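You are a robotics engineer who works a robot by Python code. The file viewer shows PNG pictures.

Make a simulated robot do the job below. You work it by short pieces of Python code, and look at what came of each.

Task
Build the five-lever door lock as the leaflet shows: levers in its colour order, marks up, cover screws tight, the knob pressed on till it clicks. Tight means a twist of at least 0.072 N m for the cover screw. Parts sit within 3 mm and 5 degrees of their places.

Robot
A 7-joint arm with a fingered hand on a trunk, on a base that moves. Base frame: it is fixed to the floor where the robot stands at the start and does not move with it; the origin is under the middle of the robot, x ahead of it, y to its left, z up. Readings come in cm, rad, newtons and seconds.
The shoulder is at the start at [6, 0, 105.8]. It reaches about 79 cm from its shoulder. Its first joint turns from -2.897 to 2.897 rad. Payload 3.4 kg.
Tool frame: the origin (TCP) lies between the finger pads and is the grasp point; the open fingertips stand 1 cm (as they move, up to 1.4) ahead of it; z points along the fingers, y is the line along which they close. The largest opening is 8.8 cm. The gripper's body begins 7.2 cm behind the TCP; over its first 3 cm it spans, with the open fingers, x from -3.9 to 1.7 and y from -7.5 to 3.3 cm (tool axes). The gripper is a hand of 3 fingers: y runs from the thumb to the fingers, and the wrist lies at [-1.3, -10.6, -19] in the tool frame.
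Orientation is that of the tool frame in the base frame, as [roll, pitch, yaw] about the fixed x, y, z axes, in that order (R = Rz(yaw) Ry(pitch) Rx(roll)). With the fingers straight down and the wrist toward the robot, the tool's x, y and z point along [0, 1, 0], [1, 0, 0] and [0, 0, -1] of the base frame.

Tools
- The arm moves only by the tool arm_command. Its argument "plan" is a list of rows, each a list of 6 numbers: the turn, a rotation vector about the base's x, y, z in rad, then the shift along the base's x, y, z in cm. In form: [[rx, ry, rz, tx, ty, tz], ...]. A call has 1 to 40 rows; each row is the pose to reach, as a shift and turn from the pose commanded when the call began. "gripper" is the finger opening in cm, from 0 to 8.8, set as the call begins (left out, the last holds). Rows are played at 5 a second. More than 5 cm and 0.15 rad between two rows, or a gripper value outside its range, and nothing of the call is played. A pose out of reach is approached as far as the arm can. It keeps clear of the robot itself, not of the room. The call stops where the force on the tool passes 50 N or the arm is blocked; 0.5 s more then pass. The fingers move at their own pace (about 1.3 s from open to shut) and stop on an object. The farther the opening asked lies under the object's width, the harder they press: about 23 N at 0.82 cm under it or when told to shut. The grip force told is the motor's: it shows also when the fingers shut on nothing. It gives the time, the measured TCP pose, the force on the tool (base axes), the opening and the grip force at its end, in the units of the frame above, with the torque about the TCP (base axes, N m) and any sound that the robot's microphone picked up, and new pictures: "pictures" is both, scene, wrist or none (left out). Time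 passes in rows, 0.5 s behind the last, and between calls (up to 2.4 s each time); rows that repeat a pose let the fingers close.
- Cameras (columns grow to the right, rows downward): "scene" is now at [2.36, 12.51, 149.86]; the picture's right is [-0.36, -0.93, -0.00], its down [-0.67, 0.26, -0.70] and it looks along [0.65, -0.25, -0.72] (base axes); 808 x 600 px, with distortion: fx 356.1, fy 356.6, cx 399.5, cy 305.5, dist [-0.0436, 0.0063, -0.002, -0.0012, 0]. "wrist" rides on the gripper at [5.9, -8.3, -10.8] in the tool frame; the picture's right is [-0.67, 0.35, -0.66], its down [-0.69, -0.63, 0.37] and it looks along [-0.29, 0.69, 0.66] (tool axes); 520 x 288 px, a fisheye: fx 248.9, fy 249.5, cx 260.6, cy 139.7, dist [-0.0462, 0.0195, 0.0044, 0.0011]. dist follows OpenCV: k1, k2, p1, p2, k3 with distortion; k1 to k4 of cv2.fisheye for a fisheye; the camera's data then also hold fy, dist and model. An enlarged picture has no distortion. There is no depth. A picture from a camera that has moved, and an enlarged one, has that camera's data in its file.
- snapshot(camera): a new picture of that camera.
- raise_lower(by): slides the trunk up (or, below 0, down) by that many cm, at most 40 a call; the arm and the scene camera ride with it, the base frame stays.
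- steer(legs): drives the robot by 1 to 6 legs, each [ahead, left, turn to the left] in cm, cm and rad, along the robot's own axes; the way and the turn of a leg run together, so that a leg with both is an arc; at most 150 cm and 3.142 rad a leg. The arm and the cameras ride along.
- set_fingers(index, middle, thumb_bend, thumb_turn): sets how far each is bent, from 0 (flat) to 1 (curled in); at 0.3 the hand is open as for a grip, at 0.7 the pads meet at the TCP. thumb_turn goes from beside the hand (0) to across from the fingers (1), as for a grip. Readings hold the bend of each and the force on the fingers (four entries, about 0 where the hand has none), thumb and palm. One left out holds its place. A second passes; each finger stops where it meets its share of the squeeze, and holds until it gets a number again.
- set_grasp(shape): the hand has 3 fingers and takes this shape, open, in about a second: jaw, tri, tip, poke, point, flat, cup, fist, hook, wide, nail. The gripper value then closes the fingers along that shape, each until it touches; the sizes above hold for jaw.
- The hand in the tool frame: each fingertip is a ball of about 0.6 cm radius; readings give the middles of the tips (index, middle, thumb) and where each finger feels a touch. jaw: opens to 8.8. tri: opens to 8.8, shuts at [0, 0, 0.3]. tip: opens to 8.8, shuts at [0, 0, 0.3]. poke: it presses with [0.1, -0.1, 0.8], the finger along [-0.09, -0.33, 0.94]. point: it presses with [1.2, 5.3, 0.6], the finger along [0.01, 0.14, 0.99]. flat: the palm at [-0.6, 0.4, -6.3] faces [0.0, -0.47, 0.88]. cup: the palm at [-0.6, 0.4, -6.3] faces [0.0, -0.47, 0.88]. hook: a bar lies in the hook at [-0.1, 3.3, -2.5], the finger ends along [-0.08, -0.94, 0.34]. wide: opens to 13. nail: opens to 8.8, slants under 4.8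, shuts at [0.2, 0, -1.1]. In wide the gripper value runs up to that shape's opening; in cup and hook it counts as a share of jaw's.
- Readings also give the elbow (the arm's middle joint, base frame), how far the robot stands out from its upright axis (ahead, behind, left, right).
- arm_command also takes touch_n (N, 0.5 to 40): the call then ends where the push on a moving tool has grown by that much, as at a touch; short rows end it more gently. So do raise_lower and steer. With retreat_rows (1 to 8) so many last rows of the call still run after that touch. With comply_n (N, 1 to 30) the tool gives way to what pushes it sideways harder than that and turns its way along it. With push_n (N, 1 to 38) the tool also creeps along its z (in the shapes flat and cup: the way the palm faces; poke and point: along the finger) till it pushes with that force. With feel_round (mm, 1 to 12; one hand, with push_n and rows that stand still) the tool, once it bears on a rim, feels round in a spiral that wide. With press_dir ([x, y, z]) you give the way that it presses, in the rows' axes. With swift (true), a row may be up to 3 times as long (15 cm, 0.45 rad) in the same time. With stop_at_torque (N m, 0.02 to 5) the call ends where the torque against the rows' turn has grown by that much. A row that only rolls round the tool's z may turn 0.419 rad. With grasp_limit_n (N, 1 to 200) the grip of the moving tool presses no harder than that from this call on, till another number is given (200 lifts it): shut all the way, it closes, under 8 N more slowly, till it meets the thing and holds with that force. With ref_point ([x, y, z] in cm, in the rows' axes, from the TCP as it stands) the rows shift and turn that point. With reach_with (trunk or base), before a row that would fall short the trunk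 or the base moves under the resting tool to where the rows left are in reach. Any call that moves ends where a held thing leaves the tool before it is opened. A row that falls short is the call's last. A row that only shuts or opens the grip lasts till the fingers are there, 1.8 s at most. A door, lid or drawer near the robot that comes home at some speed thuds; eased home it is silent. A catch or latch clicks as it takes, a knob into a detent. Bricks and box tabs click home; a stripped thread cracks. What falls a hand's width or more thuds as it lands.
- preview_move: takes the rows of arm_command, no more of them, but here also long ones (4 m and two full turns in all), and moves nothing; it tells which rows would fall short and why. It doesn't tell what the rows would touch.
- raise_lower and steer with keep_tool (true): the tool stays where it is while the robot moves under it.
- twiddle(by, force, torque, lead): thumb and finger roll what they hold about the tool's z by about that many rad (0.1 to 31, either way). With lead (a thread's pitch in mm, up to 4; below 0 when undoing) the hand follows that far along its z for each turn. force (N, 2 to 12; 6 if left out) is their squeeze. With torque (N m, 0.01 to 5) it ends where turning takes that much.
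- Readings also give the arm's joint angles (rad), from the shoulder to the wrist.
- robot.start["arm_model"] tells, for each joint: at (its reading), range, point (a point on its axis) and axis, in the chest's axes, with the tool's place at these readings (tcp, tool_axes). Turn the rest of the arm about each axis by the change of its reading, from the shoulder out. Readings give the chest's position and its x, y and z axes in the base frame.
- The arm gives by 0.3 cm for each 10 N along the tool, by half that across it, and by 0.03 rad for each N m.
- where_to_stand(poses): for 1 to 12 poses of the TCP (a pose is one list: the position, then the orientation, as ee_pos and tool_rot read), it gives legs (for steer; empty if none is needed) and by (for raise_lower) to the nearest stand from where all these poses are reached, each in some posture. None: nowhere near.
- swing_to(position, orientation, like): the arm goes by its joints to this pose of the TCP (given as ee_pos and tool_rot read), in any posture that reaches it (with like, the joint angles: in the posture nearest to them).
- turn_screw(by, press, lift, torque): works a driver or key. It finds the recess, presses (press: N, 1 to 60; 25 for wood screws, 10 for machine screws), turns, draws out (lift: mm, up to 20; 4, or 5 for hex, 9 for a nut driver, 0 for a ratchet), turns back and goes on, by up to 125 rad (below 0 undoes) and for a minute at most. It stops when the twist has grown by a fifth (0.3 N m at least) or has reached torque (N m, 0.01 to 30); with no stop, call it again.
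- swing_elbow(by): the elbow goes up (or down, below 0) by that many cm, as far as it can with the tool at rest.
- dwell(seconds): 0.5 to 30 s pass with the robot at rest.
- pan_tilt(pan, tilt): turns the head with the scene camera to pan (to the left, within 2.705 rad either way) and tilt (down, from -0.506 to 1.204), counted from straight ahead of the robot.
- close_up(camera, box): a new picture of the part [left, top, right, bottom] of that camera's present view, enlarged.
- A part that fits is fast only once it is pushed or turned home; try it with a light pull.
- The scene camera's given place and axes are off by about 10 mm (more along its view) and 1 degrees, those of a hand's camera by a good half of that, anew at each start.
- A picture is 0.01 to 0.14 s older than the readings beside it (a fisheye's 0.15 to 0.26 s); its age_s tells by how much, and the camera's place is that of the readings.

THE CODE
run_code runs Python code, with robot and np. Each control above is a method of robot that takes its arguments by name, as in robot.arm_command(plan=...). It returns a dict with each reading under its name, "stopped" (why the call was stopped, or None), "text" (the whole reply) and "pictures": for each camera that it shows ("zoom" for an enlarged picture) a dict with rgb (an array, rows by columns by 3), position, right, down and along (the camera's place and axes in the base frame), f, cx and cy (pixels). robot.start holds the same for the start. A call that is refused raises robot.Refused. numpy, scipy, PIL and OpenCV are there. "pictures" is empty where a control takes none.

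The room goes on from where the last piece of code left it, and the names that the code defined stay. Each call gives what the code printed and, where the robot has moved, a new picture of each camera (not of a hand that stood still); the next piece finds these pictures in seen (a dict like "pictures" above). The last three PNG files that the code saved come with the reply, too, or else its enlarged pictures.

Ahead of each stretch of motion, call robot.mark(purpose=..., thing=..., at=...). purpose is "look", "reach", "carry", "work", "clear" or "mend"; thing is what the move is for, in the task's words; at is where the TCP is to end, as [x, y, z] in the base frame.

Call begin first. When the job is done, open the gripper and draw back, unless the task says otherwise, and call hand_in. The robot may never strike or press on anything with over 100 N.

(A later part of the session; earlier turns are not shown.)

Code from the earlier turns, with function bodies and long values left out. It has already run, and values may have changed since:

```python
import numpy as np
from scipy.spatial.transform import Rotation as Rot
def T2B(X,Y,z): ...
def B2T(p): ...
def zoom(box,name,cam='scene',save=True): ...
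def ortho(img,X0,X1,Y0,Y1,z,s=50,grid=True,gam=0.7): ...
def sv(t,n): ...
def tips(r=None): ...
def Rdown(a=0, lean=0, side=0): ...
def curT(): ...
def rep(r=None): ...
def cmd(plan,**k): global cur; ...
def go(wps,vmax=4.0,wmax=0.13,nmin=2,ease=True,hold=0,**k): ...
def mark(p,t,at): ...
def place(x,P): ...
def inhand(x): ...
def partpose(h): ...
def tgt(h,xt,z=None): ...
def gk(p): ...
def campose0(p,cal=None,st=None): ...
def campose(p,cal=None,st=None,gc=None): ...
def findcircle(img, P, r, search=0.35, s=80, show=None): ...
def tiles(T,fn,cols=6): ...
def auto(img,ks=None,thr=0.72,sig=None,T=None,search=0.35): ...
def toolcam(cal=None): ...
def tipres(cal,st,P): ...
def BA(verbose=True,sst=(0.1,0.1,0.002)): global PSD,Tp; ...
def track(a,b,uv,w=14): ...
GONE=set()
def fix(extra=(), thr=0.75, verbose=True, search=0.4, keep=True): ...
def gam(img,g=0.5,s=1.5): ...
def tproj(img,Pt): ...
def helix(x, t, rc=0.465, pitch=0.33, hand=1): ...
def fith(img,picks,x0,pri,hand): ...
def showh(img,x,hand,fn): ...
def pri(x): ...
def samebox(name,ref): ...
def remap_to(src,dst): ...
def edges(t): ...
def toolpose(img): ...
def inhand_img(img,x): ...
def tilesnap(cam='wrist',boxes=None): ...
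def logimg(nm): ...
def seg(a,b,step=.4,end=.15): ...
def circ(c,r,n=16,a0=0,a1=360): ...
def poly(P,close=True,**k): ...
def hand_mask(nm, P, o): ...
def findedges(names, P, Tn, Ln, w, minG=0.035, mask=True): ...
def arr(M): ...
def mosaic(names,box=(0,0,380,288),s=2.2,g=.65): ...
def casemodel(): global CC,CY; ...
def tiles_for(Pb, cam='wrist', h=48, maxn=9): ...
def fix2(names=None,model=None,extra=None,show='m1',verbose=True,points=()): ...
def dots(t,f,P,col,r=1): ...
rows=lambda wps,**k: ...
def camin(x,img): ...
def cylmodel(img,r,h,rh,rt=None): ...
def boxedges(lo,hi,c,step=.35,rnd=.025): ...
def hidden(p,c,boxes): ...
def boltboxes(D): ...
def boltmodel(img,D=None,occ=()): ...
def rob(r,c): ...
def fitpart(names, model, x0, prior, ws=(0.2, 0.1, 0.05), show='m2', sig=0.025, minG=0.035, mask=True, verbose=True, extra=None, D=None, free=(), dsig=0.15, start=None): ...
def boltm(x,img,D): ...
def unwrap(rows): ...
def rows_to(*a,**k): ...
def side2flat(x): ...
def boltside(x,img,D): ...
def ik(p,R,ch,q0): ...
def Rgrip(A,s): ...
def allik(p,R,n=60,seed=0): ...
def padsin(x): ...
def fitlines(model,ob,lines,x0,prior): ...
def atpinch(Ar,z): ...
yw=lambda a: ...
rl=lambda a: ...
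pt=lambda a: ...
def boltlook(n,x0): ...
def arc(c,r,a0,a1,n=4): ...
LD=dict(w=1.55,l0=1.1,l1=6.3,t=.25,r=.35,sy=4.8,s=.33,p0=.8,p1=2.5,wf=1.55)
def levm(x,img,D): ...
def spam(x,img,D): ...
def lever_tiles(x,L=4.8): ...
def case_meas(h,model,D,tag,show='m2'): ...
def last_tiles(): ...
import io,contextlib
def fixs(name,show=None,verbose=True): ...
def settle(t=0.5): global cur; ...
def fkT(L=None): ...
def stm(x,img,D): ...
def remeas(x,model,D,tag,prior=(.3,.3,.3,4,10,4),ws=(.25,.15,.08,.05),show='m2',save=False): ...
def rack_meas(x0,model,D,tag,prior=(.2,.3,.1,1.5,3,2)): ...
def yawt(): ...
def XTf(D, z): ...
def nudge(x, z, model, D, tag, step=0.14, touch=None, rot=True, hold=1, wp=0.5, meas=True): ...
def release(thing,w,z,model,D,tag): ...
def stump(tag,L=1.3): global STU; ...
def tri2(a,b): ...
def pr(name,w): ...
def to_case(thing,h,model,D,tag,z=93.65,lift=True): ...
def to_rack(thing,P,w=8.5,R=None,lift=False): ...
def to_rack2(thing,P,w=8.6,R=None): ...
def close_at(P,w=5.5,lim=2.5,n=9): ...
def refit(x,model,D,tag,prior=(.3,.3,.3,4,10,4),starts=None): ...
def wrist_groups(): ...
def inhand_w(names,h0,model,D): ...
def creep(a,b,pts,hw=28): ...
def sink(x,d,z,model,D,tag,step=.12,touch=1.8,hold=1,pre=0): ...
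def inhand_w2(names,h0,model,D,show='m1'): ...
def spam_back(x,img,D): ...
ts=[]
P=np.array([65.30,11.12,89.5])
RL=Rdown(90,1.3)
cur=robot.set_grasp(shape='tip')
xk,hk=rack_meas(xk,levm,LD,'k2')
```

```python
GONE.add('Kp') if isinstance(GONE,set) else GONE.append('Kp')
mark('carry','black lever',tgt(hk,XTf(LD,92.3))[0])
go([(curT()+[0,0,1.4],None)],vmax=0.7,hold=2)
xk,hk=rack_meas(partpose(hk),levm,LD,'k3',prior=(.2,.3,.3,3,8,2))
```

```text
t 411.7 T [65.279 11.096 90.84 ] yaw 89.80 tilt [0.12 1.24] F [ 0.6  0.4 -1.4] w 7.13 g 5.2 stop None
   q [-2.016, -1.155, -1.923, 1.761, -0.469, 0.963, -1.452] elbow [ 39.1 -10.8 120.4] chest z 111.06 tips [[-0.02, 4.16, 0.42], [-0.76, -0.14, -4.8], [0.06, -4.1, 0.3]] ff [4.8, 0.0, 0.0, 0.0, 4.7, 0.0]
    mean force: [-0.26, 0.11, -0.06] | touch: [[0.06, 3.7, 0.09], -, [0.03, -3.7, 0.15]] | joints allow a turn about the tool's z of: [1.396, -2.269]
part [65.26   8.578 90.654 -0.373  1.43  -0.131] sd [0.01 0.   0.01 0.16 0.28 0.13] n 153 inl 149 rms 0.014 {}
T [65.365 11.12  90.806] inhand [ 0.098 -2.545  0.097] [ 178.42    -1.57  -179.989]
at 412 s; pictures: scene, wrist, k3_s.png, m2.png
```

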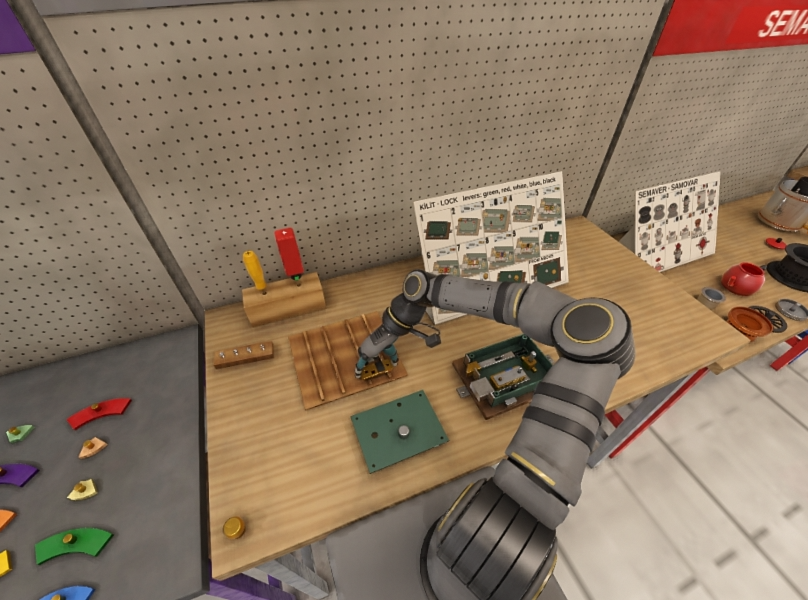

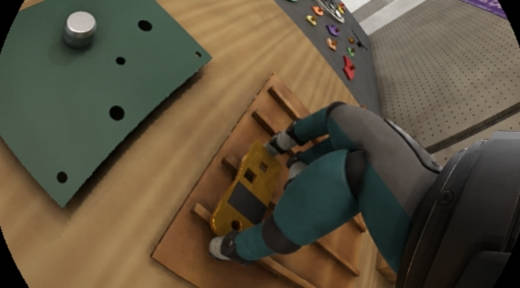

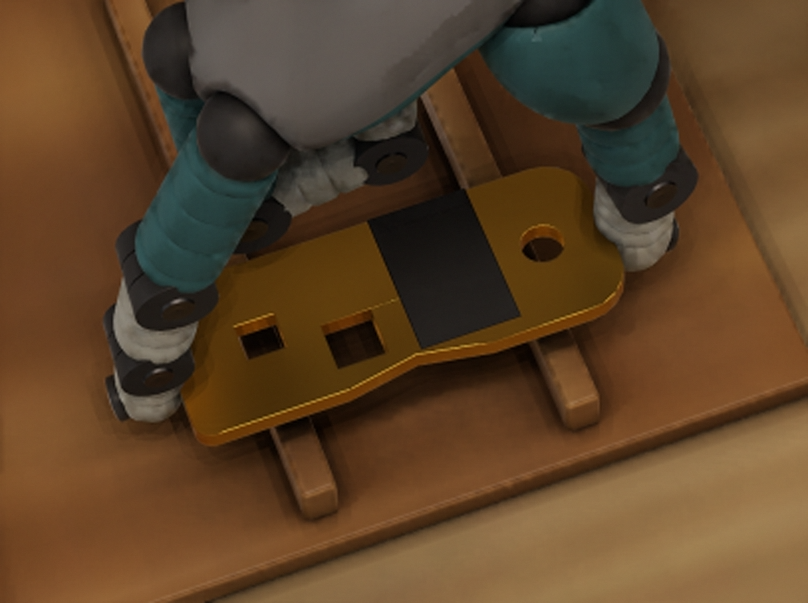

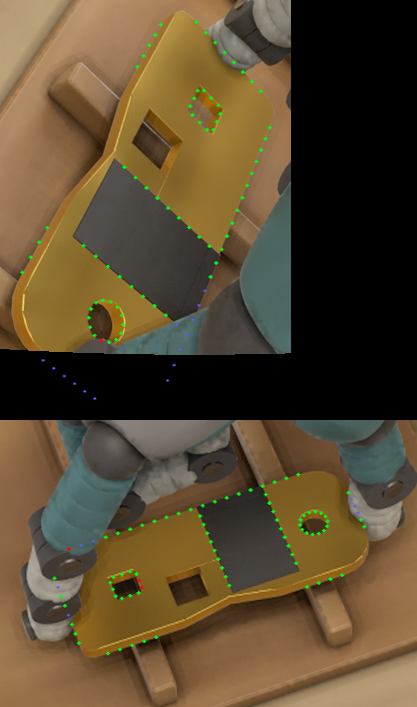

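```python
x=to_case('black lever',hk,levm,LD,'k4',z=93.7,lift=False)
h=inhand(x);print('inhand',h[0],Rot.from_matrix(h[1]).as_euler('xyz',degrees=True))
```

```text
t 415.0 T [ 52.41  -14.057  93.95 ] yaw 90.49 tilt [1.36 1.59] F [ 0.8  0.5 -0.6] w 7.26 g 4.7 stop None
   q [-1.408, -1.155, -1.885, 1.609, -0.492, 1.478, -1.981] elbow [ 25.2 -14.3 120.6] chest z 111.02 tips [[-0.02, 4.16, 0.42], [-0.76, -0.14, -4.8], [-0.01, -4.1, 0.27]] ff [4.2, 0.0, 0.1, 0.0, 4.2, 0.0]
    mean force: [-0.09, -0.42, -0.94] | touch: [[0.08, 3.71, 0.17], -, [0.01, -3.72, 0.14]] | joints allow a turn about the tool's z of: [2.269, -1.571]
fix2 n 86 inl 85 rms 0.016 T [ 52.476 -13.955  93.962] read [ 52.41  -14.057  93.95 ] yaw 90.52 g [-0.02 -0.01 -0.02] [ 0.04  0.05 -0.06]
fixs n 182 inl 179 rms 0.008 g [ 0.    0.02 -0.02] [ 0.05 -0.   -0.01]
part [ 52.448 -16.531  93.757   0.352   1.085   0.841] sd [0.01 0.   0.01 0.14 0.32 0.12] n 138 inl 135 rms 0.014 {}
stump hole [ 52.378 -11.742  93.786] err piv [ 0.041 -0.012] err stump [ 0.023 -0.092] fk [ 52.465 -14.034  94.099]
inhand [ 0.057 -2.581  0.132] [178.765  -2.47  179.747]
at 415 s; pictures: scene, wrist, m2.png
```

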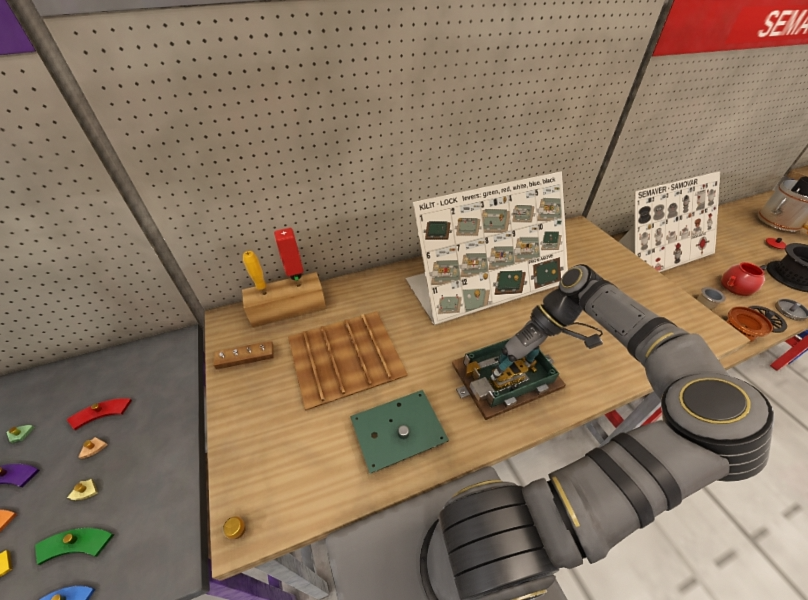

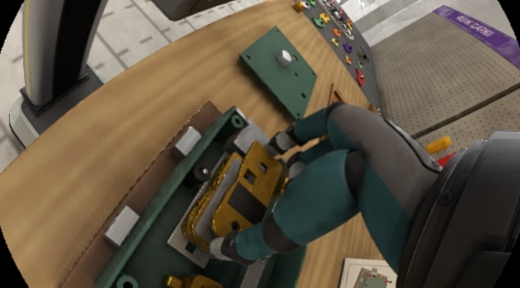

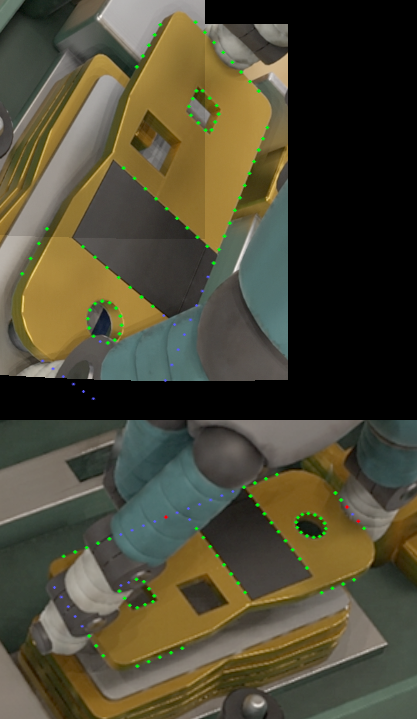

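```python
x=sink(x,(-0.035,0.035),92.9,levm,LD,'k5',step=.12,touch=1.8,hold=1,pre=1)
h=inhand(x);print('inhand',h[0],Rot.from_matrix(h[1]).as_euler('xyz',degrees=True))
```

```text
t 417.8 T [ 52.38 -13.89  93.25] yaw 90.66 tilt [1.24 1.6 ] F [-0.   0.1 -0.8] w 7.26 g 4.8 stop None
   q [-1.412, -1.169, -1.899, 1.616, -0.504, 1.463, -1.986] elbow [ 25.2 -14.5 120.3] chest z 111.02 tips [[-0.02, 4.16, 0.42], [-0.76, -0.14, -4.8], [-0.01, -4.1, 0.27]] ff [4.2, 0.1, 0.1, 0.1, 4.3, 0.1]
    touch: [[0.09, 3.72, 0.09], -, [0.04, -3.75, 0.07]] | joints allow a turn about the tool's z of: [2.269, -1.571]
asked [-0.035  0.035 -0.857] fk [-0.065  0.16  -0.915]
fix2 n 79 inl 79 rms 0.011 T [ 52.406 -13.999  93.149] read [ 52.38 -13.89  93.25] yaw 90.50 g [-0.02  0.   -0.03] [-0.09 -0.07  0.12]
fixs n 193 inl 191 rms 0.009 g [ 0.02  0.03 -0.01] [ 0.05 -0.03  0.01]
part [ 52.446 -16.482  92.814   0.764   0.313   1.232] sd [0.01 0.   0.01 0.15 0.32 0.12] n 135 inl 128 rms 0.015 {}
stump hole [ 52.343 -11.694  92.878] err piv [0.039 0.037] err stump [-0.012 -0.044] fk [ 52.4   -13.874  93.183]
inhand [-0.011 -2.492  0.265] [179.162  -1.563 179.307]
at 418 s; pictures: scene, wrist, m2.png
```

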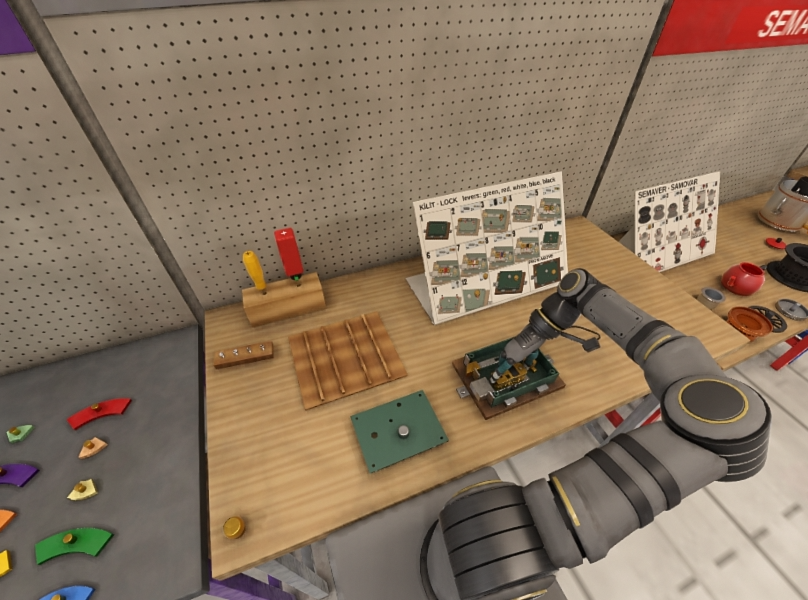

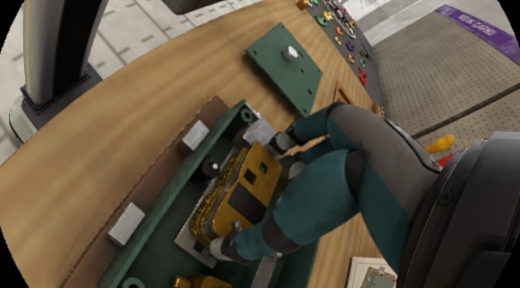

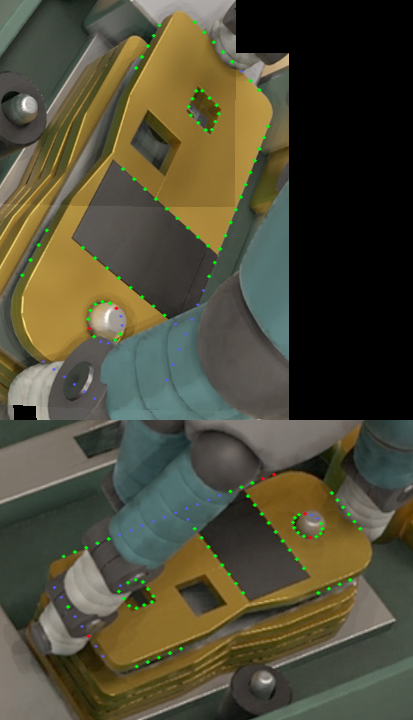

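```python
x=sink(x,(0,0.0),92.25,levm,LD,'k6',step=.12,touch=1.8,hold=1,pre=0)
h=inhand(x);print('inhand',h[0],Rot.from_matrix(h[1]).as_euler('xyz',degrees=True))
```

```text
t 419.6 T [ 52.425 -13.992  92.92 ] yaw 90.43 tilt [1.36 1.59] F [-0.7 -2.4  7.5] w 7.14 g 5.1 stop stopped in row 7: the force on the tool changed by as much as was asked; the commanded pose now lies on the row's line, as far along as the tool got
   q [-1.414, -1.173, -1.902, 1.614, -0.51, 1.459, -1.986] elbow [ 25.1 -14.7 120.1] chest z 111.04 tips [[0.0, 3.64, 0.55], [-0.76, -0.14, -4.8], [0.1, -3.78, 0.26]] ff [0.0, 0.0, 0.1, 0.0, 0.5, 0.0]
    touch: [-, -, [0.07, -3.63, -0.34]] | joints allow a turn about the tool's z of: [2.269, -1.571] | stopped in row 7: the force on the tool changed by as much as was asked; the commanded pose now lies on the row's line, as far along as the tool got
t 420.2 T [ 52.433 -13.938  92.95 ] yaw 90.43 tilt [1.36 1.71] F [-0.4 -3.8 11.7] w 6.29 g 5.3 stop None
   q [-1.414, -1.175, -1.901, 1.613, -0.508, 1.463, -1.986] elbow [ 25.1 -14.7 120.1] chest z 111.03 tips [[0.07, 3.4, 0.39], [-0.76, -0.14, -4.8], [0.09, -3.52, 0.38]] ff [0.8, 0.1, 0.0, 0.0, 1.2, 0.0]
    mean force: [-0.97, -1.89, 6.76] | touch: [[0.17, 3.8, 1.03], -, [-0.05, -3.03, 0.16]]
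asked [ 0.     0.    -0.564] fk [ 0.009 -0.027 -0.187]
fix2 n 74 inl 70 rms 0.012 T [ 52.336 -14.106  93.067] read [ 52.433 -13.938  92.95 ] yaw 90.53 g [-0.01  0.61  0.07] [0.01 0.07 0.17]
fixs n 192 inl 186 rms 0.008 g [ 0.01  0.03 -0.02] [ 0.06 -0.02  0.  ]
part [ 52.391 -16.581  92.67    0.219   1.039   1.795] sd [0.01 0.01 0.01 0.23 0.42 0.16] n 111 inl 95 rms 0.019 {}
stump hole [ 52.241 -11.794  92.688] err piv [-0.016 -0.062] err stump [-0.114 -0.144] fk [ 52.409 -13.901  92.996]
inhand [-0.027 -2.487  0.323] [178.537  -1.803 178.79 ]
at 421 s; pictures: scene, wrist, m2.png
```

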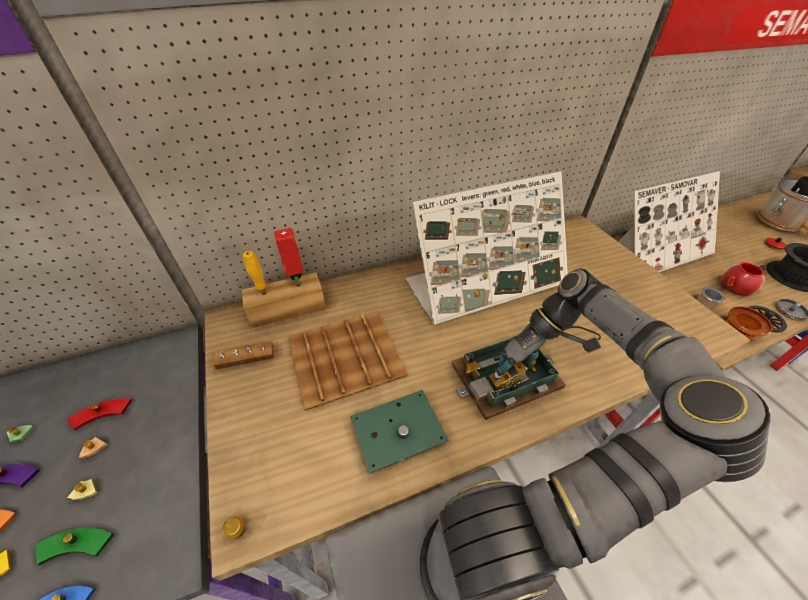

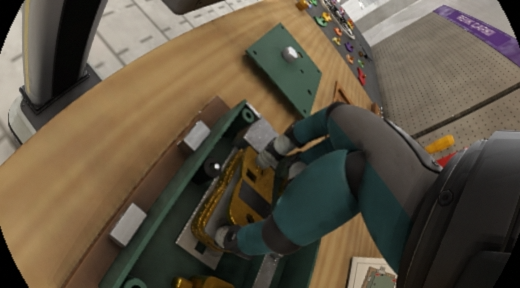

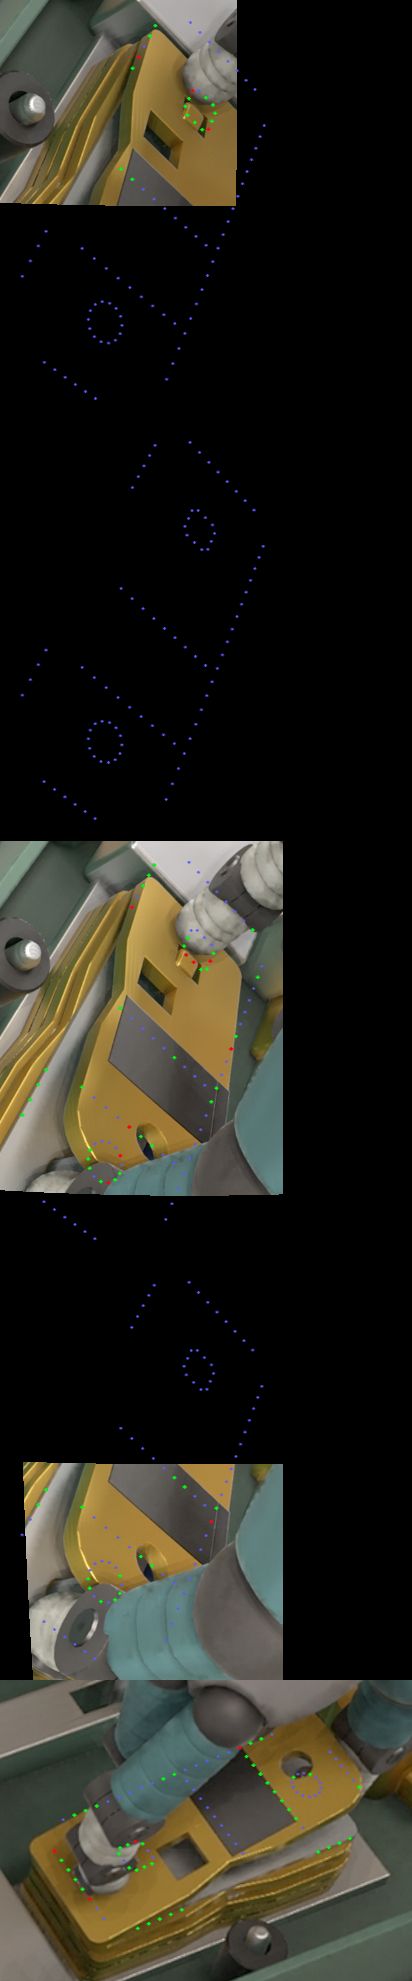

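```python
zoom([478,355,538,400],'k7_z')
zoom([190,130,320,260],'k7_w','wrist')
zoom([195,195,265,265],'k7_w2','wrist')
print(cur['text'])
```

```text
time_s: 420.2
ee_pos: [47.64, -25.96, 92.95]
tool_rot: [3.112, 0.024, 2.91]
ft_force: [-1.3, -3.6, 11.7]
mean force: [-0.97, -1.89, 6.76]
wrist_torque: [0.27, -0.03, 0.02]
width: 6.29
grip_force: 5.3
shape: tip
bend: [0.44, 0.99, 0.42, 0.99]
finger forces: [0.8, 0.1, 0.0, 0.0, 1.2, 0.0]
fingertips: [[0.07, 3.4, 0.39], [-0.76, -0.14, -4.8], [0.09, -3.52, 0.38]]
touch: [[0.17, 3.8, 1.03], -, [-0.05, -3.03, 0.16]]
joint angles: [-1.414, -1.175, -1.901, 1.613, -0.508, 1.463, -1.986]
elbow: [20.92, -20.18, 120.12]
trunk travel left (down, up): [-58.4, 0.6]
robot x, y, heading: [21.87, 5.24, -0.246]
stands out: [38.1, 27.3, 27.9, 40.9]
chest position: [21.63, 5.06, 111.03]
chest axes: [[0.9705, -0.2413, 0.001], [0.2413, 0.9705, 0.0004], [-0.0011, -0.0001, 1.0]]
head pan, tilt: [-0.37, 0.801]
at 421 s; pictures: k7_z.png, k7_w.png, k7_w2.png
```

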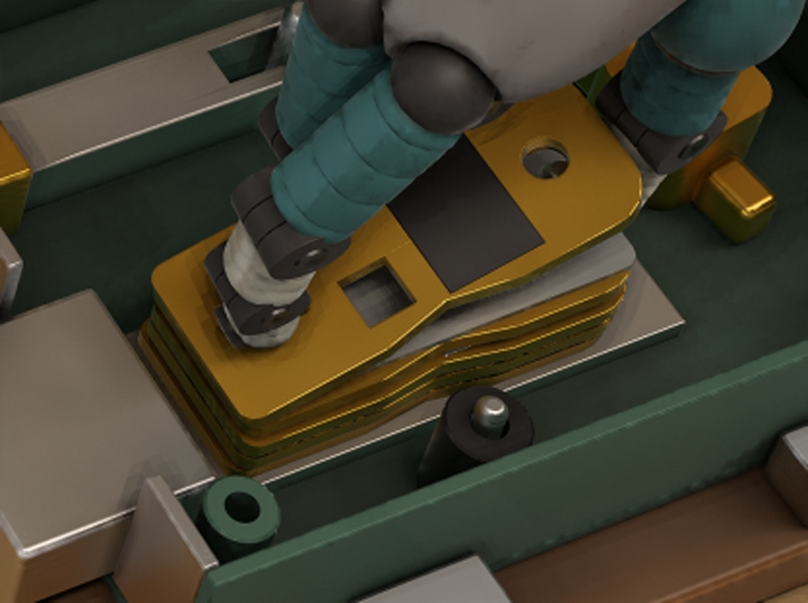

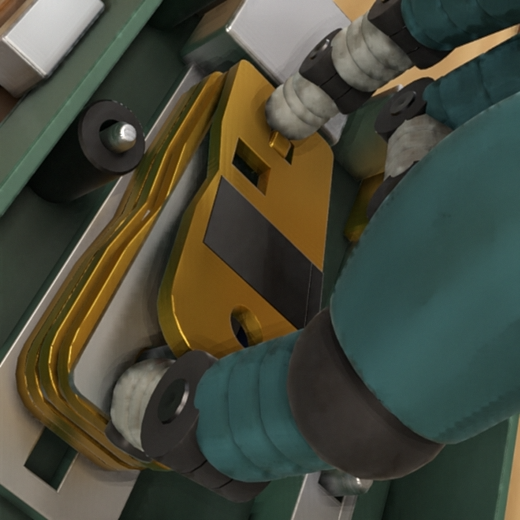

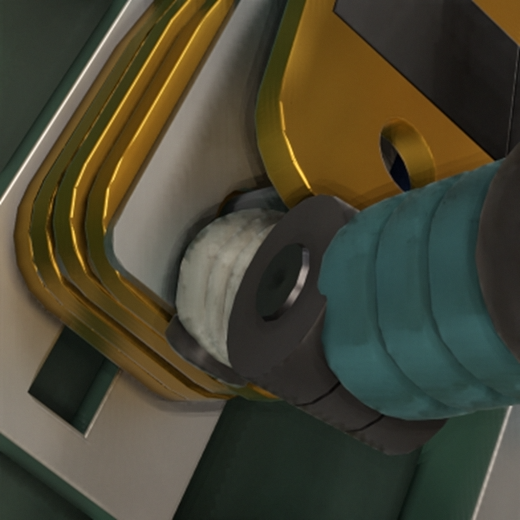

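```python
nm=fix2(extra=np.array([T2B(*place(np.array([52.4,-16.5,93.6,-15,0,0]),np.array(p))) for p in [(a,b,.2) for a in(-1.6,0,1.6) for b in np.arange(-1.1,6.4,.6)]]))
zoom([450,325,570,420],'k7_c',save=False);fixs('k7_c')
for n in nm[:1]: print(n)
res=[]
for z in (93.4,93.6,93.8):
  for a in (-12,-15,-18):
    for Y in (-16.5,-16.3):
      b=io.StringIO()
      with contextlib.redirect_stdout(b): y=fitpart(nm+['k7_c'],levm,[52.4,Y,z,a,0,0],[.4,.4,.5,8,8,4],D=LD,ws=(.25,.15,.08,.05),show=None)
      s=b.getvalue();n=int(s.split('inl ')[1].split()[0]);res.append((n,y))
res.sort(key=lambda r:-r[0]);print(res[:4])
x=fitpart(nm+['k7_c'],levm,res[0][1],[.4,.4,.5,8,8,4],D=LD,ws=(.08,.05))
print(place(x,np.array([0,LD['sy'],0])),place(x,np.array([0,6.3,0])),place(x,np.array([0,-1.1,0])),B2T(tips()[0]),B2T(tips()[2]))
```

```text
fix2 n 97 inl 97 rms 0.011 T [ 52.341 -14.011  93.044] read [ 52.433 -13.938  92.95 ] yaw 90.50 g [-0.02  0.03 -0.04] [-0.04  0.17  0.13]
fixs n 191 inl 186 rms 0.008 g [ 0.01  0.03 -0.01] [ 0.06 -0.02  0.  ]
t267_0
[(125, array([ 52.486, -16.186,  93.631, -17.033,  -0.334,   0.763])), (124, array([ 52.485, -16.186,  93.631, -17.043,  -0.379,   0.756])), (123, array([ 52.483, -16.186,  93.628, -16.928,   0.381,   0.309])), (123, array([ 52.484, -16.186,  93.628, -16.971,   0.326,   0.299]))]
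part [ 52.486 -16.187  93.631 -17.033  -0.34    0.766] sd [0.01 0.   0.01 0.15 0.29 0.15] n 128 inl 124 rms 0.014 {}
[ 52.434 -11.607  92.228] [ 52.417 -10.163  91.786] [ 52.499 -17.238  93.954] [ 52.248 -10.599  92.775] [ 52.294 -17.515  92.536]
at 421 s; pictures: m1.png, m2.png
```

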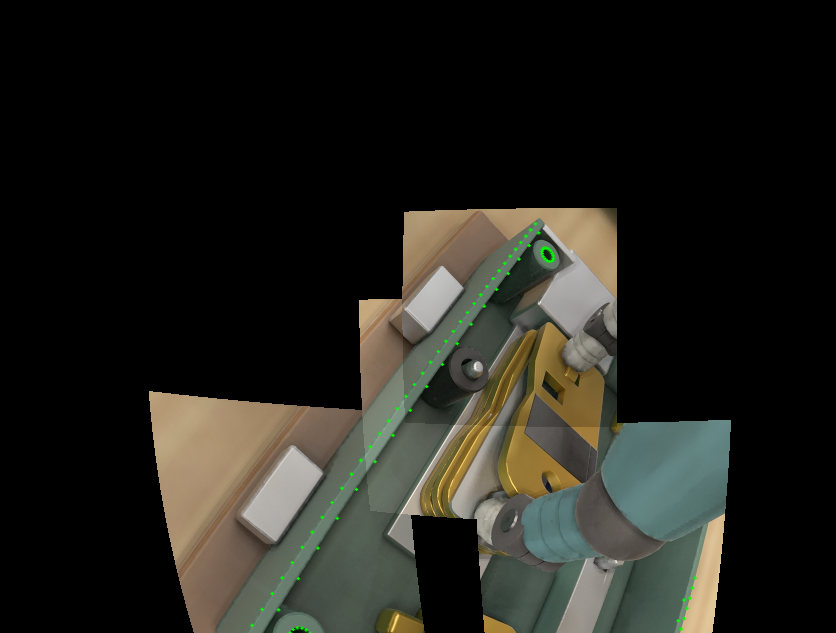

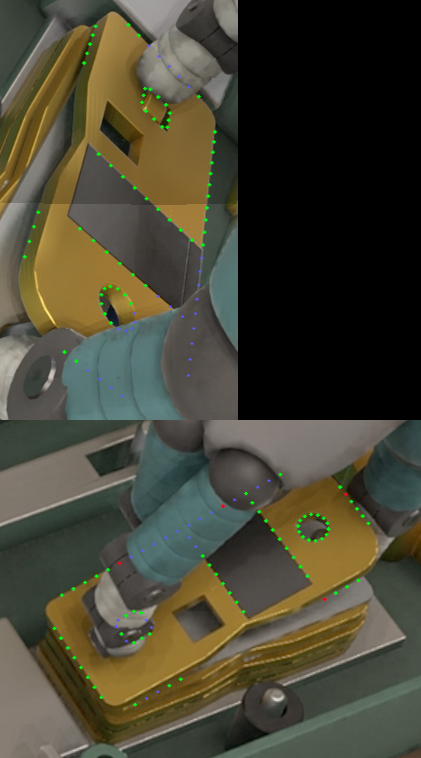

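```python
mark('mend','black lever',curT()+[0,0,.2])
cmd([[0,0,0,0,0,z] for z in (.3,.4,.4,.4,.4,.4)],gripper=8.4)
x0=np.array([52.48,-16.25,93.42,-14.5,0,.7])
def remeas2(x0,tag,zs=(0,),As=(0,),Ys=(0,)):
    nm=fix2(extra=np.array([T2B(*place(x0,np.array(p))) for p in [(a,b,.2) for a in(-1.6,0,1.6) for b in np.arange(-1.1,6.4,.6)]]),show=None)
    zoom([450,325,570,420],tag+'_c',save=False);fixs(tag+'_c')
    x=fitpart(nm+[tag+'_c'],levm,x0,[.4,.4,.5,8,8,4],D=LD,ws=(.25,.15,.08,.05))
    print(place(x,np.array([0,LD['sy'],0])),place(x,np.array([0,6.3,0])),place(x,np.array([0,-1.1,0])),B2T(tips()[0]),B2T(tips()[2]));return x
zoom([478,355,538,400],'k8_z')
x=remeas2(x0,'k8')
```

```text
t 422.4 T [ 52.442 -14.019  93.13 ] yaw 90.49 tilt [1.3  1.59] F [0.6 0.4 1. ] w 7.98 g 0.1 stop None
   q [-1.41, -1.169, -1.897, 1.616, -0.506, 1.464, -1.984] elbow [ 25.1 -14.5 120.4] chest z 111.02 tips [[0.02, 4.53, 0.37], [-0.72, -0.29, -3.83], [0.02, -4.96, 0.18]] ff [0.0, 0.0, 0.0, 0.0, 0.1, 0.1]
    mean force: [-0.17, -0.03, 0.04] | joints allow a turn about the tool's z of: [2.269, -1.571]
fix2 n 93 inl 93 rms 0.011 T [ 52.372 -13.929  93.174] read [ 52.442 -14.019  93.13 ] yaw 90.53 g [-0.    0.04  0.02] [ 0.02  0.09 -0.  ]
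fixs n 197 inl 184 rms 0.008 g [ 0.02  0.03 -0.01] [ 0.06 -0.02  0.01]
part [ 52.463 -16.214  93.373 -13.878   0.467   0.222] sd [0.01 0.   0.01 0.12 0.28 0.13] n 143 inl 138 rms 0.014 {}
[ 52.435 -11.564  92.225] [ 52.427 -10.098  91.862] [ 52.469 -17.282  93.637] [52.315 -9.39  92.934] [ 52.405 -18.881  92.852]
at 422 s; pictures: scene, wrist, k8_z.png, m2.png
```

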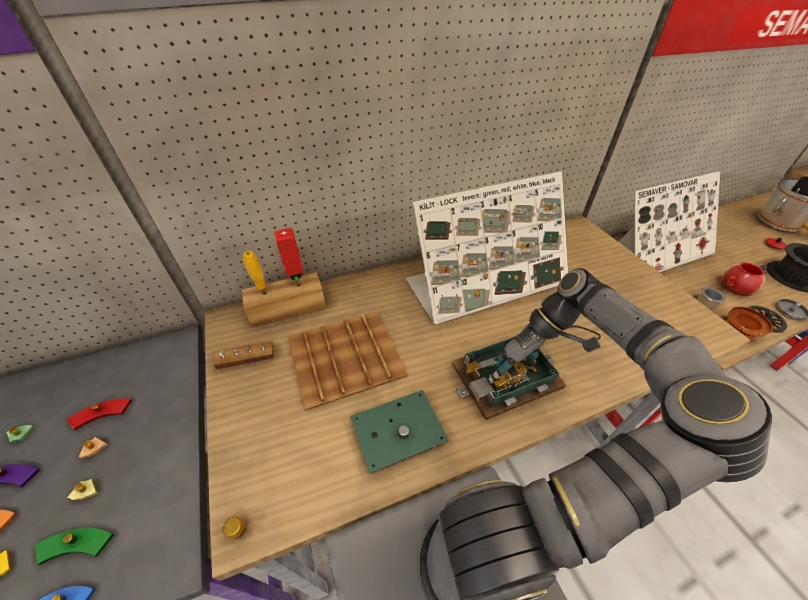

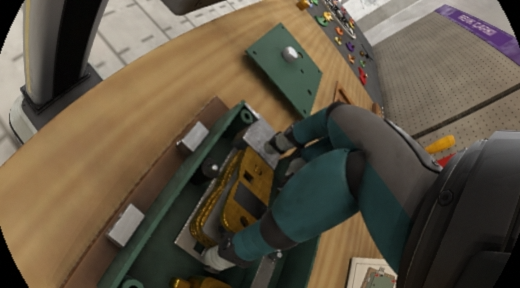

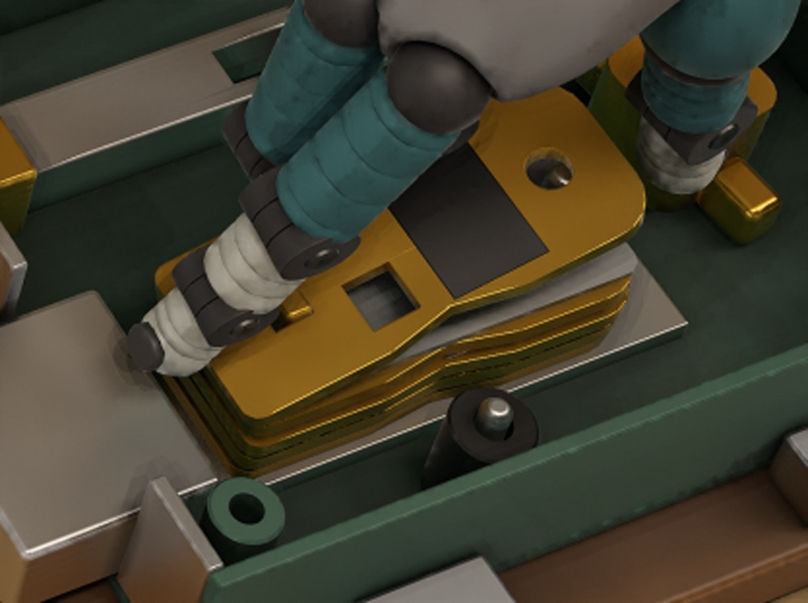

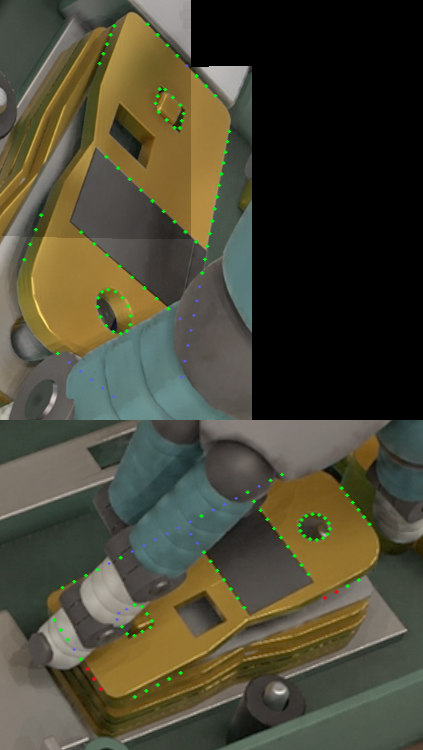

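```python
mark('mend','black lever',curT()+[.15,-.42,-.4])
ax=T2B(1,0,0)*np.radians(-2.0)
ref=tips()[0]-np.array(cur['ee_pos'])
def row(dx,dy,dz,a=1): return [*map(float,ax*a),*map(float,T2B(dx,dy,dz))]
plan=[row(.08,.05,-.2,.5),row(.15,.05,-.4),row(.15,.02,-.54)]+[row(.15,-y,-.54) for y in np.arange(.05,.41,.05)]
plan+=[plan[-1]]*2
cmd(plan,ref_point=[float(v) for v in ref],touch_n=4)
zoom([478,355,538,400],'k9_z')
print(B2T(tips()[0]),fkT())
```

```text
t 425.2 T [ 52.461 -14.179  92.83 ] yaw 90.55 tilt [ 1.15 -0.25] F [ 0.6 -0.7 -0.3] w 7.98 g 0.0 stop None
   q [-1.417, -1.161, -1.902, 1.623, -0.527, 1.443, -1.977] elbow [ 25.3 -14.3 120.5] chest z 111.02 tips [[0.02, 4.53, 0.37], [-0.72, -0.29, -3.83], [0.02, -4.96, 0.18]] ff [0.1, 0.0, 0.0, 0.0, 0.0, 0.0]
    mean force: [-0.46, 0.2, 0.29] | joints allow a turn about the tool's z of: [2.269, -1.571]
[52.405 -9.651 92.439] [ 52.548 -14.2    92.884]
at 425 s; pictures: scene, wrist, k9_z.png
```

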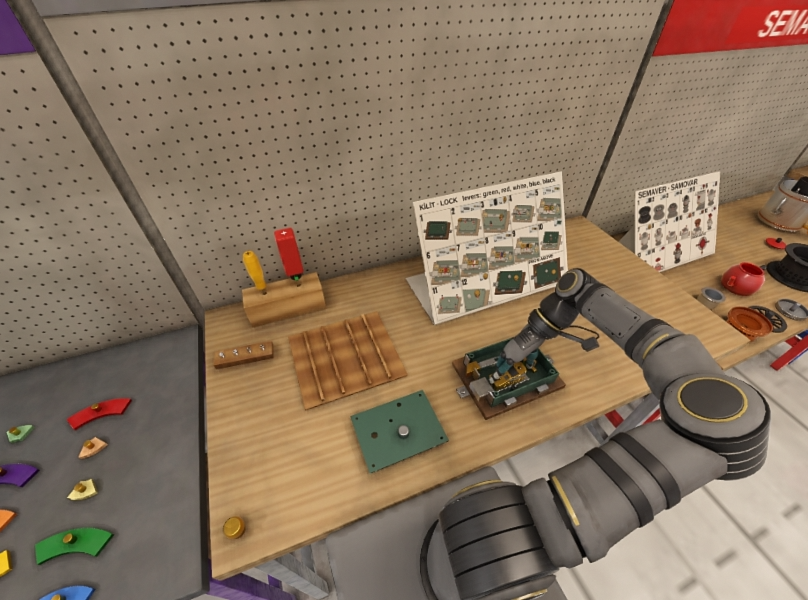

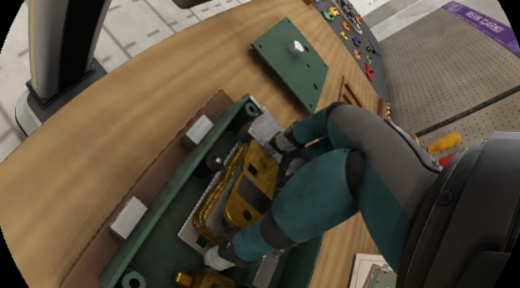

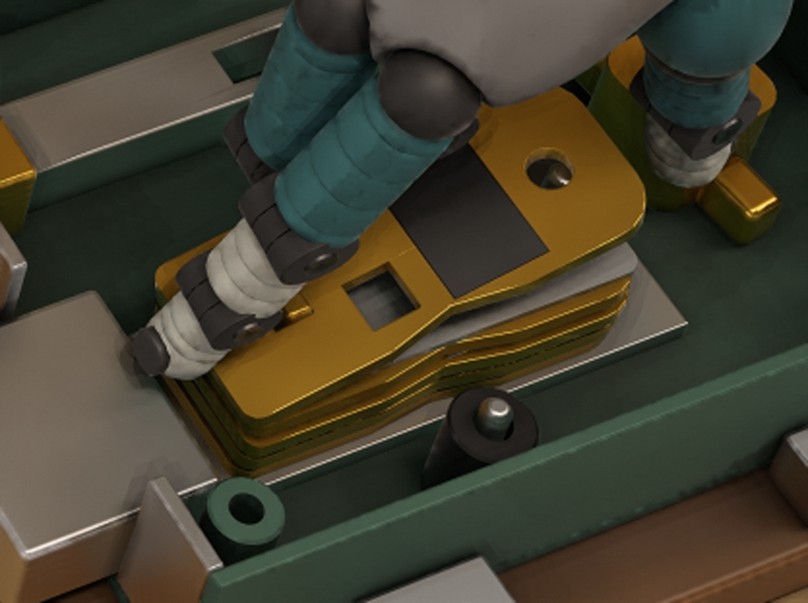

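```python
def row(dx,dy,dz): return [0.,0.,0.,*map(float,T2B(dx,dy,dz))]
plan=[row(0,0,-.1)]+[row(0,-y,-.12) for y in np.arange(.05,.29,.045)]
plan+=[plan[-1]]*2
cmd(plan,touch_n=4)
zoom([478,355,538,400],'k10_z')
print(B2T(tips()[0]),fkT())
x=remeas2(x+[0,-.2,0,0,0,0],'k10')
```

```text
t 427.2 T [ 52.499 -14.674  92.55 ] yaw 90.66 tilt [ 1.21 -0.31] F [0.3 0.1 0.2] w 7.91 g 0.1 stop None
   q [-1.422, -1.168, -1.908, 1.607, -0.532, 1.449, -1.984] elbow [ 25.5 -14.4 120.4] chest z 111.02 tips [[-0.04, 4.79, 0.18], [-0.72, -0.29, -3.83], [0.02, -4.96, 0.18]] ff [0.2, 0.1, 0.2, 0.0, 0.1, 0.0]
    mean force: [0.26, -0.21, -0.04] | joints allow a turn about the tool's z of: [2.269, -1.571]
[52.488 -9.885 92.344] [ 52.536 -14.589  92.692]
fix2 n 92 inl 89 rms 0.016 T [ 52.589 -14.518  92.411] read [ 52.499 -14.674  92.55 ] yaw 90.61 g [ 0.04 -0.01 -0.01] [ 0.01  0.05 -0.1 ]
fixs n 193 inl 187 rms 0.008 g [ 0.    0.02 -0.01] [ 0.05 -0.01 -0.  ]
part [ 52.499 -16.396  93.27  -14.096   3.982  -0.593] sd [0.01 0.   0.01 0.14 0.3  0.17] n 143 inl 128 rms 0.019 {}
[ 52.467 -11.75   92.106] [ 52.456 -10.285  91.74 ] [ 52.507 -17.463  93.538] [52.583 -9.729 92.2  ] [ 52.625 -19.479  92.264]
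at 427 s; pictures: scene, wrist, k10_z.png, m2.png
```

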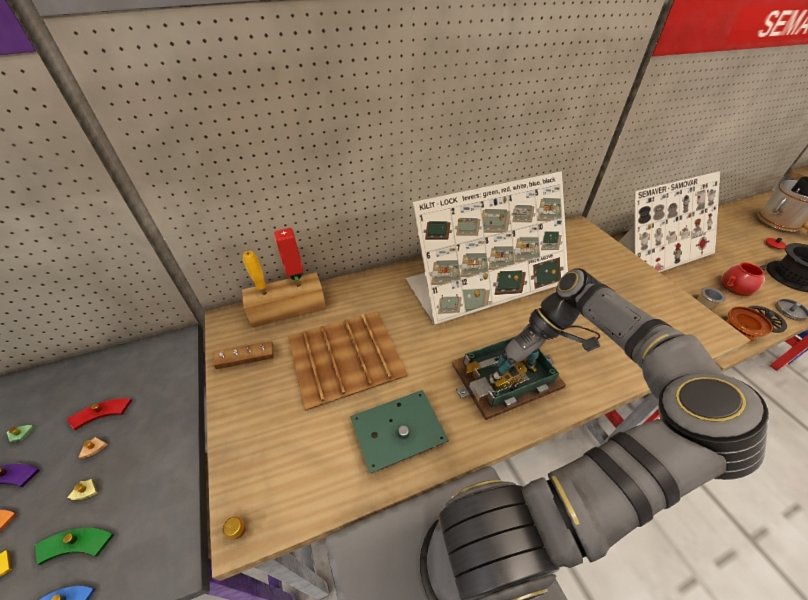

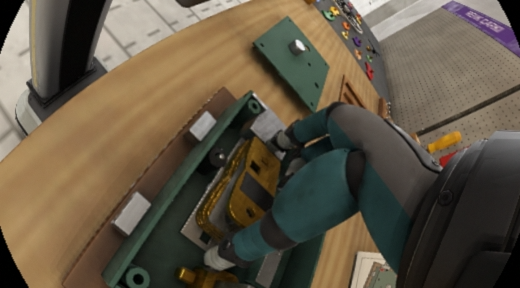

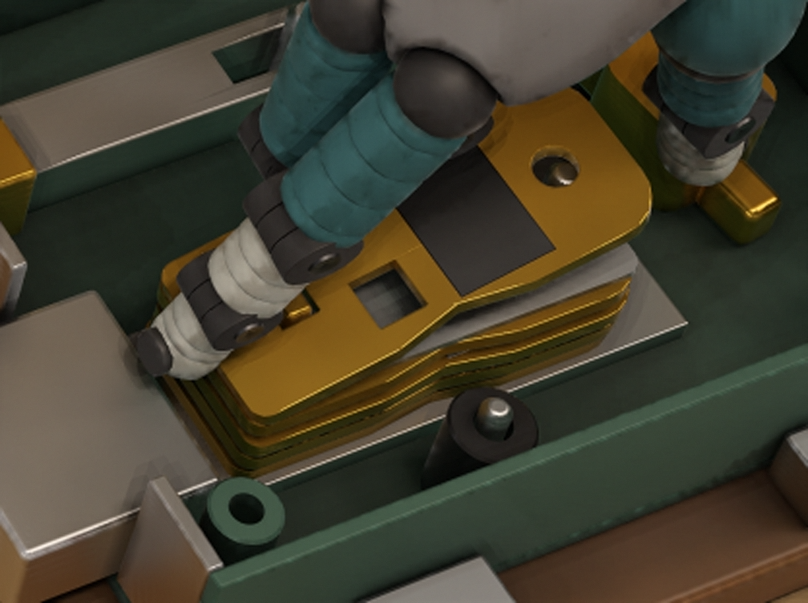

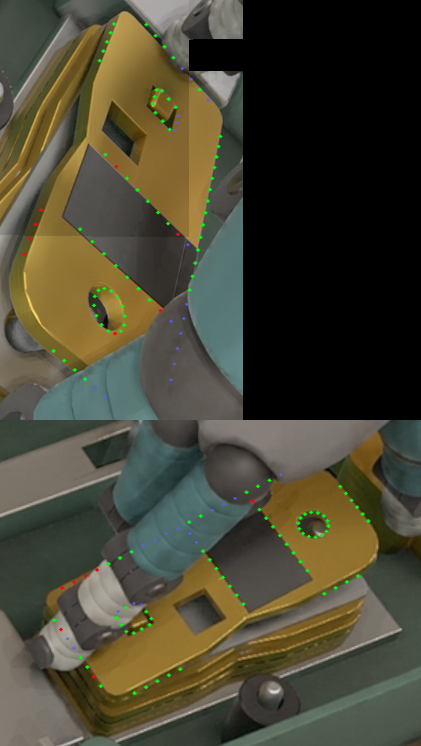

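```python
for n in ['k8_c','k10_c']:
    y=fitpart([n],levm,[52.44,-16.3,93.37,-13.9,0,0.2],[.3,.3,.02,.3,.5,3],D=LD,ws=(.15,.08,.05),show=None)
    print(place(y,np.array([0,LD['sy'],0])))
zoom([200,195,260,255],'k10_w','wrist')
zoom([508,361,528,376],'k10_zz')
zoom([235,150,280,195],'k10_w2','wrist')
```

```text
part [ 52.498 -16.222  93.368 -13.862  -0.012   0.619] sd [0.01 0.01 0.02 0.25 0.42 0.22] n 72 inl 65 rms 0.018 {}
[ 52.448 -11.572  92.22 ]
part [ 52.486 -16.339  93.367 -13.893   0.218   0.691] sd [0.01 0.01 0.02 0.25 0.41 0.22] n 66 inl 60 rms 0.014 {}
[ 52.426 -11.69   92.217]
at 427 s; pictures: k10_w.png, k10_zz.png, k10_w2.png
```

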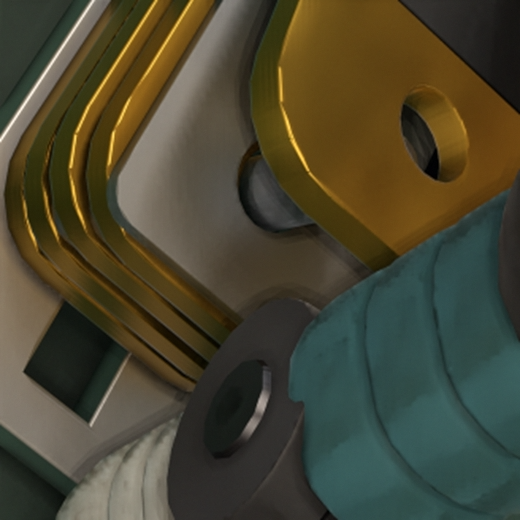

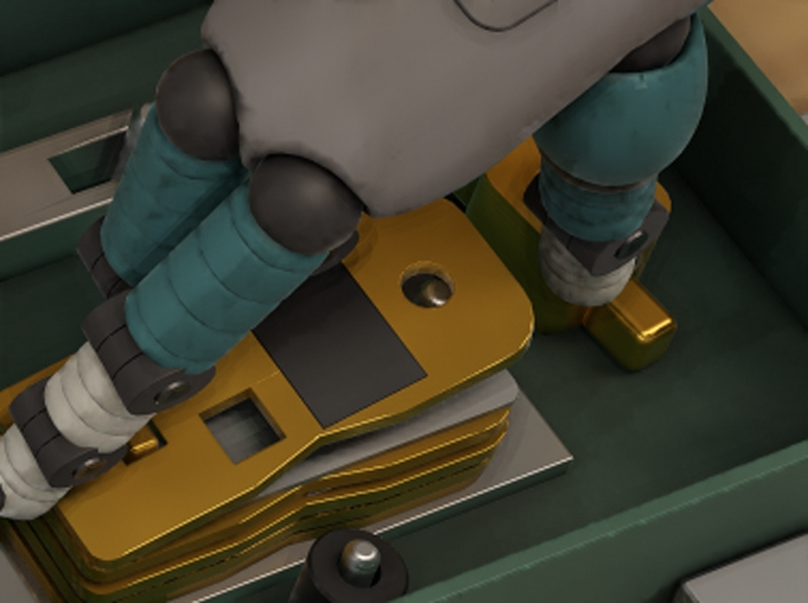

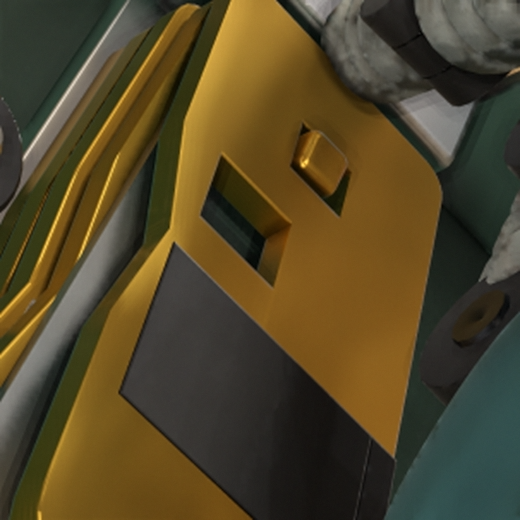

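```python
ax=T2B(1,0,0)*np.radians(-1.0)
ref=tips()[0]-np.array(cur['ee_pos'])
def row(dx,dy,dz,a=1): return [*map(float,ax*a),*map(float,T2B(dx,dy,dz))]
plan=[row(0,-.02,.04,.5)]+[row(0,-y,.06) for y in np.arange(.05,.24,.035)]
plan+=[plan[-1]]*3
cmd(plan,ref_point=[float(v) for v in ref],touch_n=4)
zoom([478,355,538,400],'k11_z')
print(B2T(tips()[0]),fkT())
zoom([450,325,570,420],'k11_c',save=False);fixs('k11_c')
y=fitpart(['k11_c'],levm,[52.46,-16.45,93.37,-13.9,0,0.6],[.3,.3,.02,.3,.5,3],D=LD,ws=(.15,.08,.05))
```

```text
t 429.4 T [ 52.413 -14.87   92.79 ] yaw 90.49 tilt [ 1.27 -1.34] F [-0.6  0.4 -0.3] w 7.91 g 0.1 stop None
   q [-1.415, -1.157, -1.904, 1.618, -0.539, 1.44, -1.983] elbow [ 25.2 -14.6 120.8] chest z 111.02 tips [[-0.04, 4.79, 0.18], [-0.72, -0.29, -3.83], [0.02, -4.96, 0.18]] ff [0.2, 0.1, 0.0, 0.0, 0.0, 0.1]
    mean force: [-0.22, 0.09, 0.15] | joints allow a turn about the tool's z of: [2.269, -1.571]
[ 52.419 -10.085  92.498] [ 52.463 -14.753  92.824]
fixs n 191 inl 186 rms 0.008 g [-0.01  0.02 -0.03] [ 0.05  0.   -0.01]
part [ 52.472 -16.337  93.367 -13.843   0.168   0.692] sd [0.01 0.01 0.02 0.25 0.41 0.21] n 67 inl 60 rms 0.014 {}
at 429 s; pictures: scene, wrist, k11_z.png, m2.png
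```

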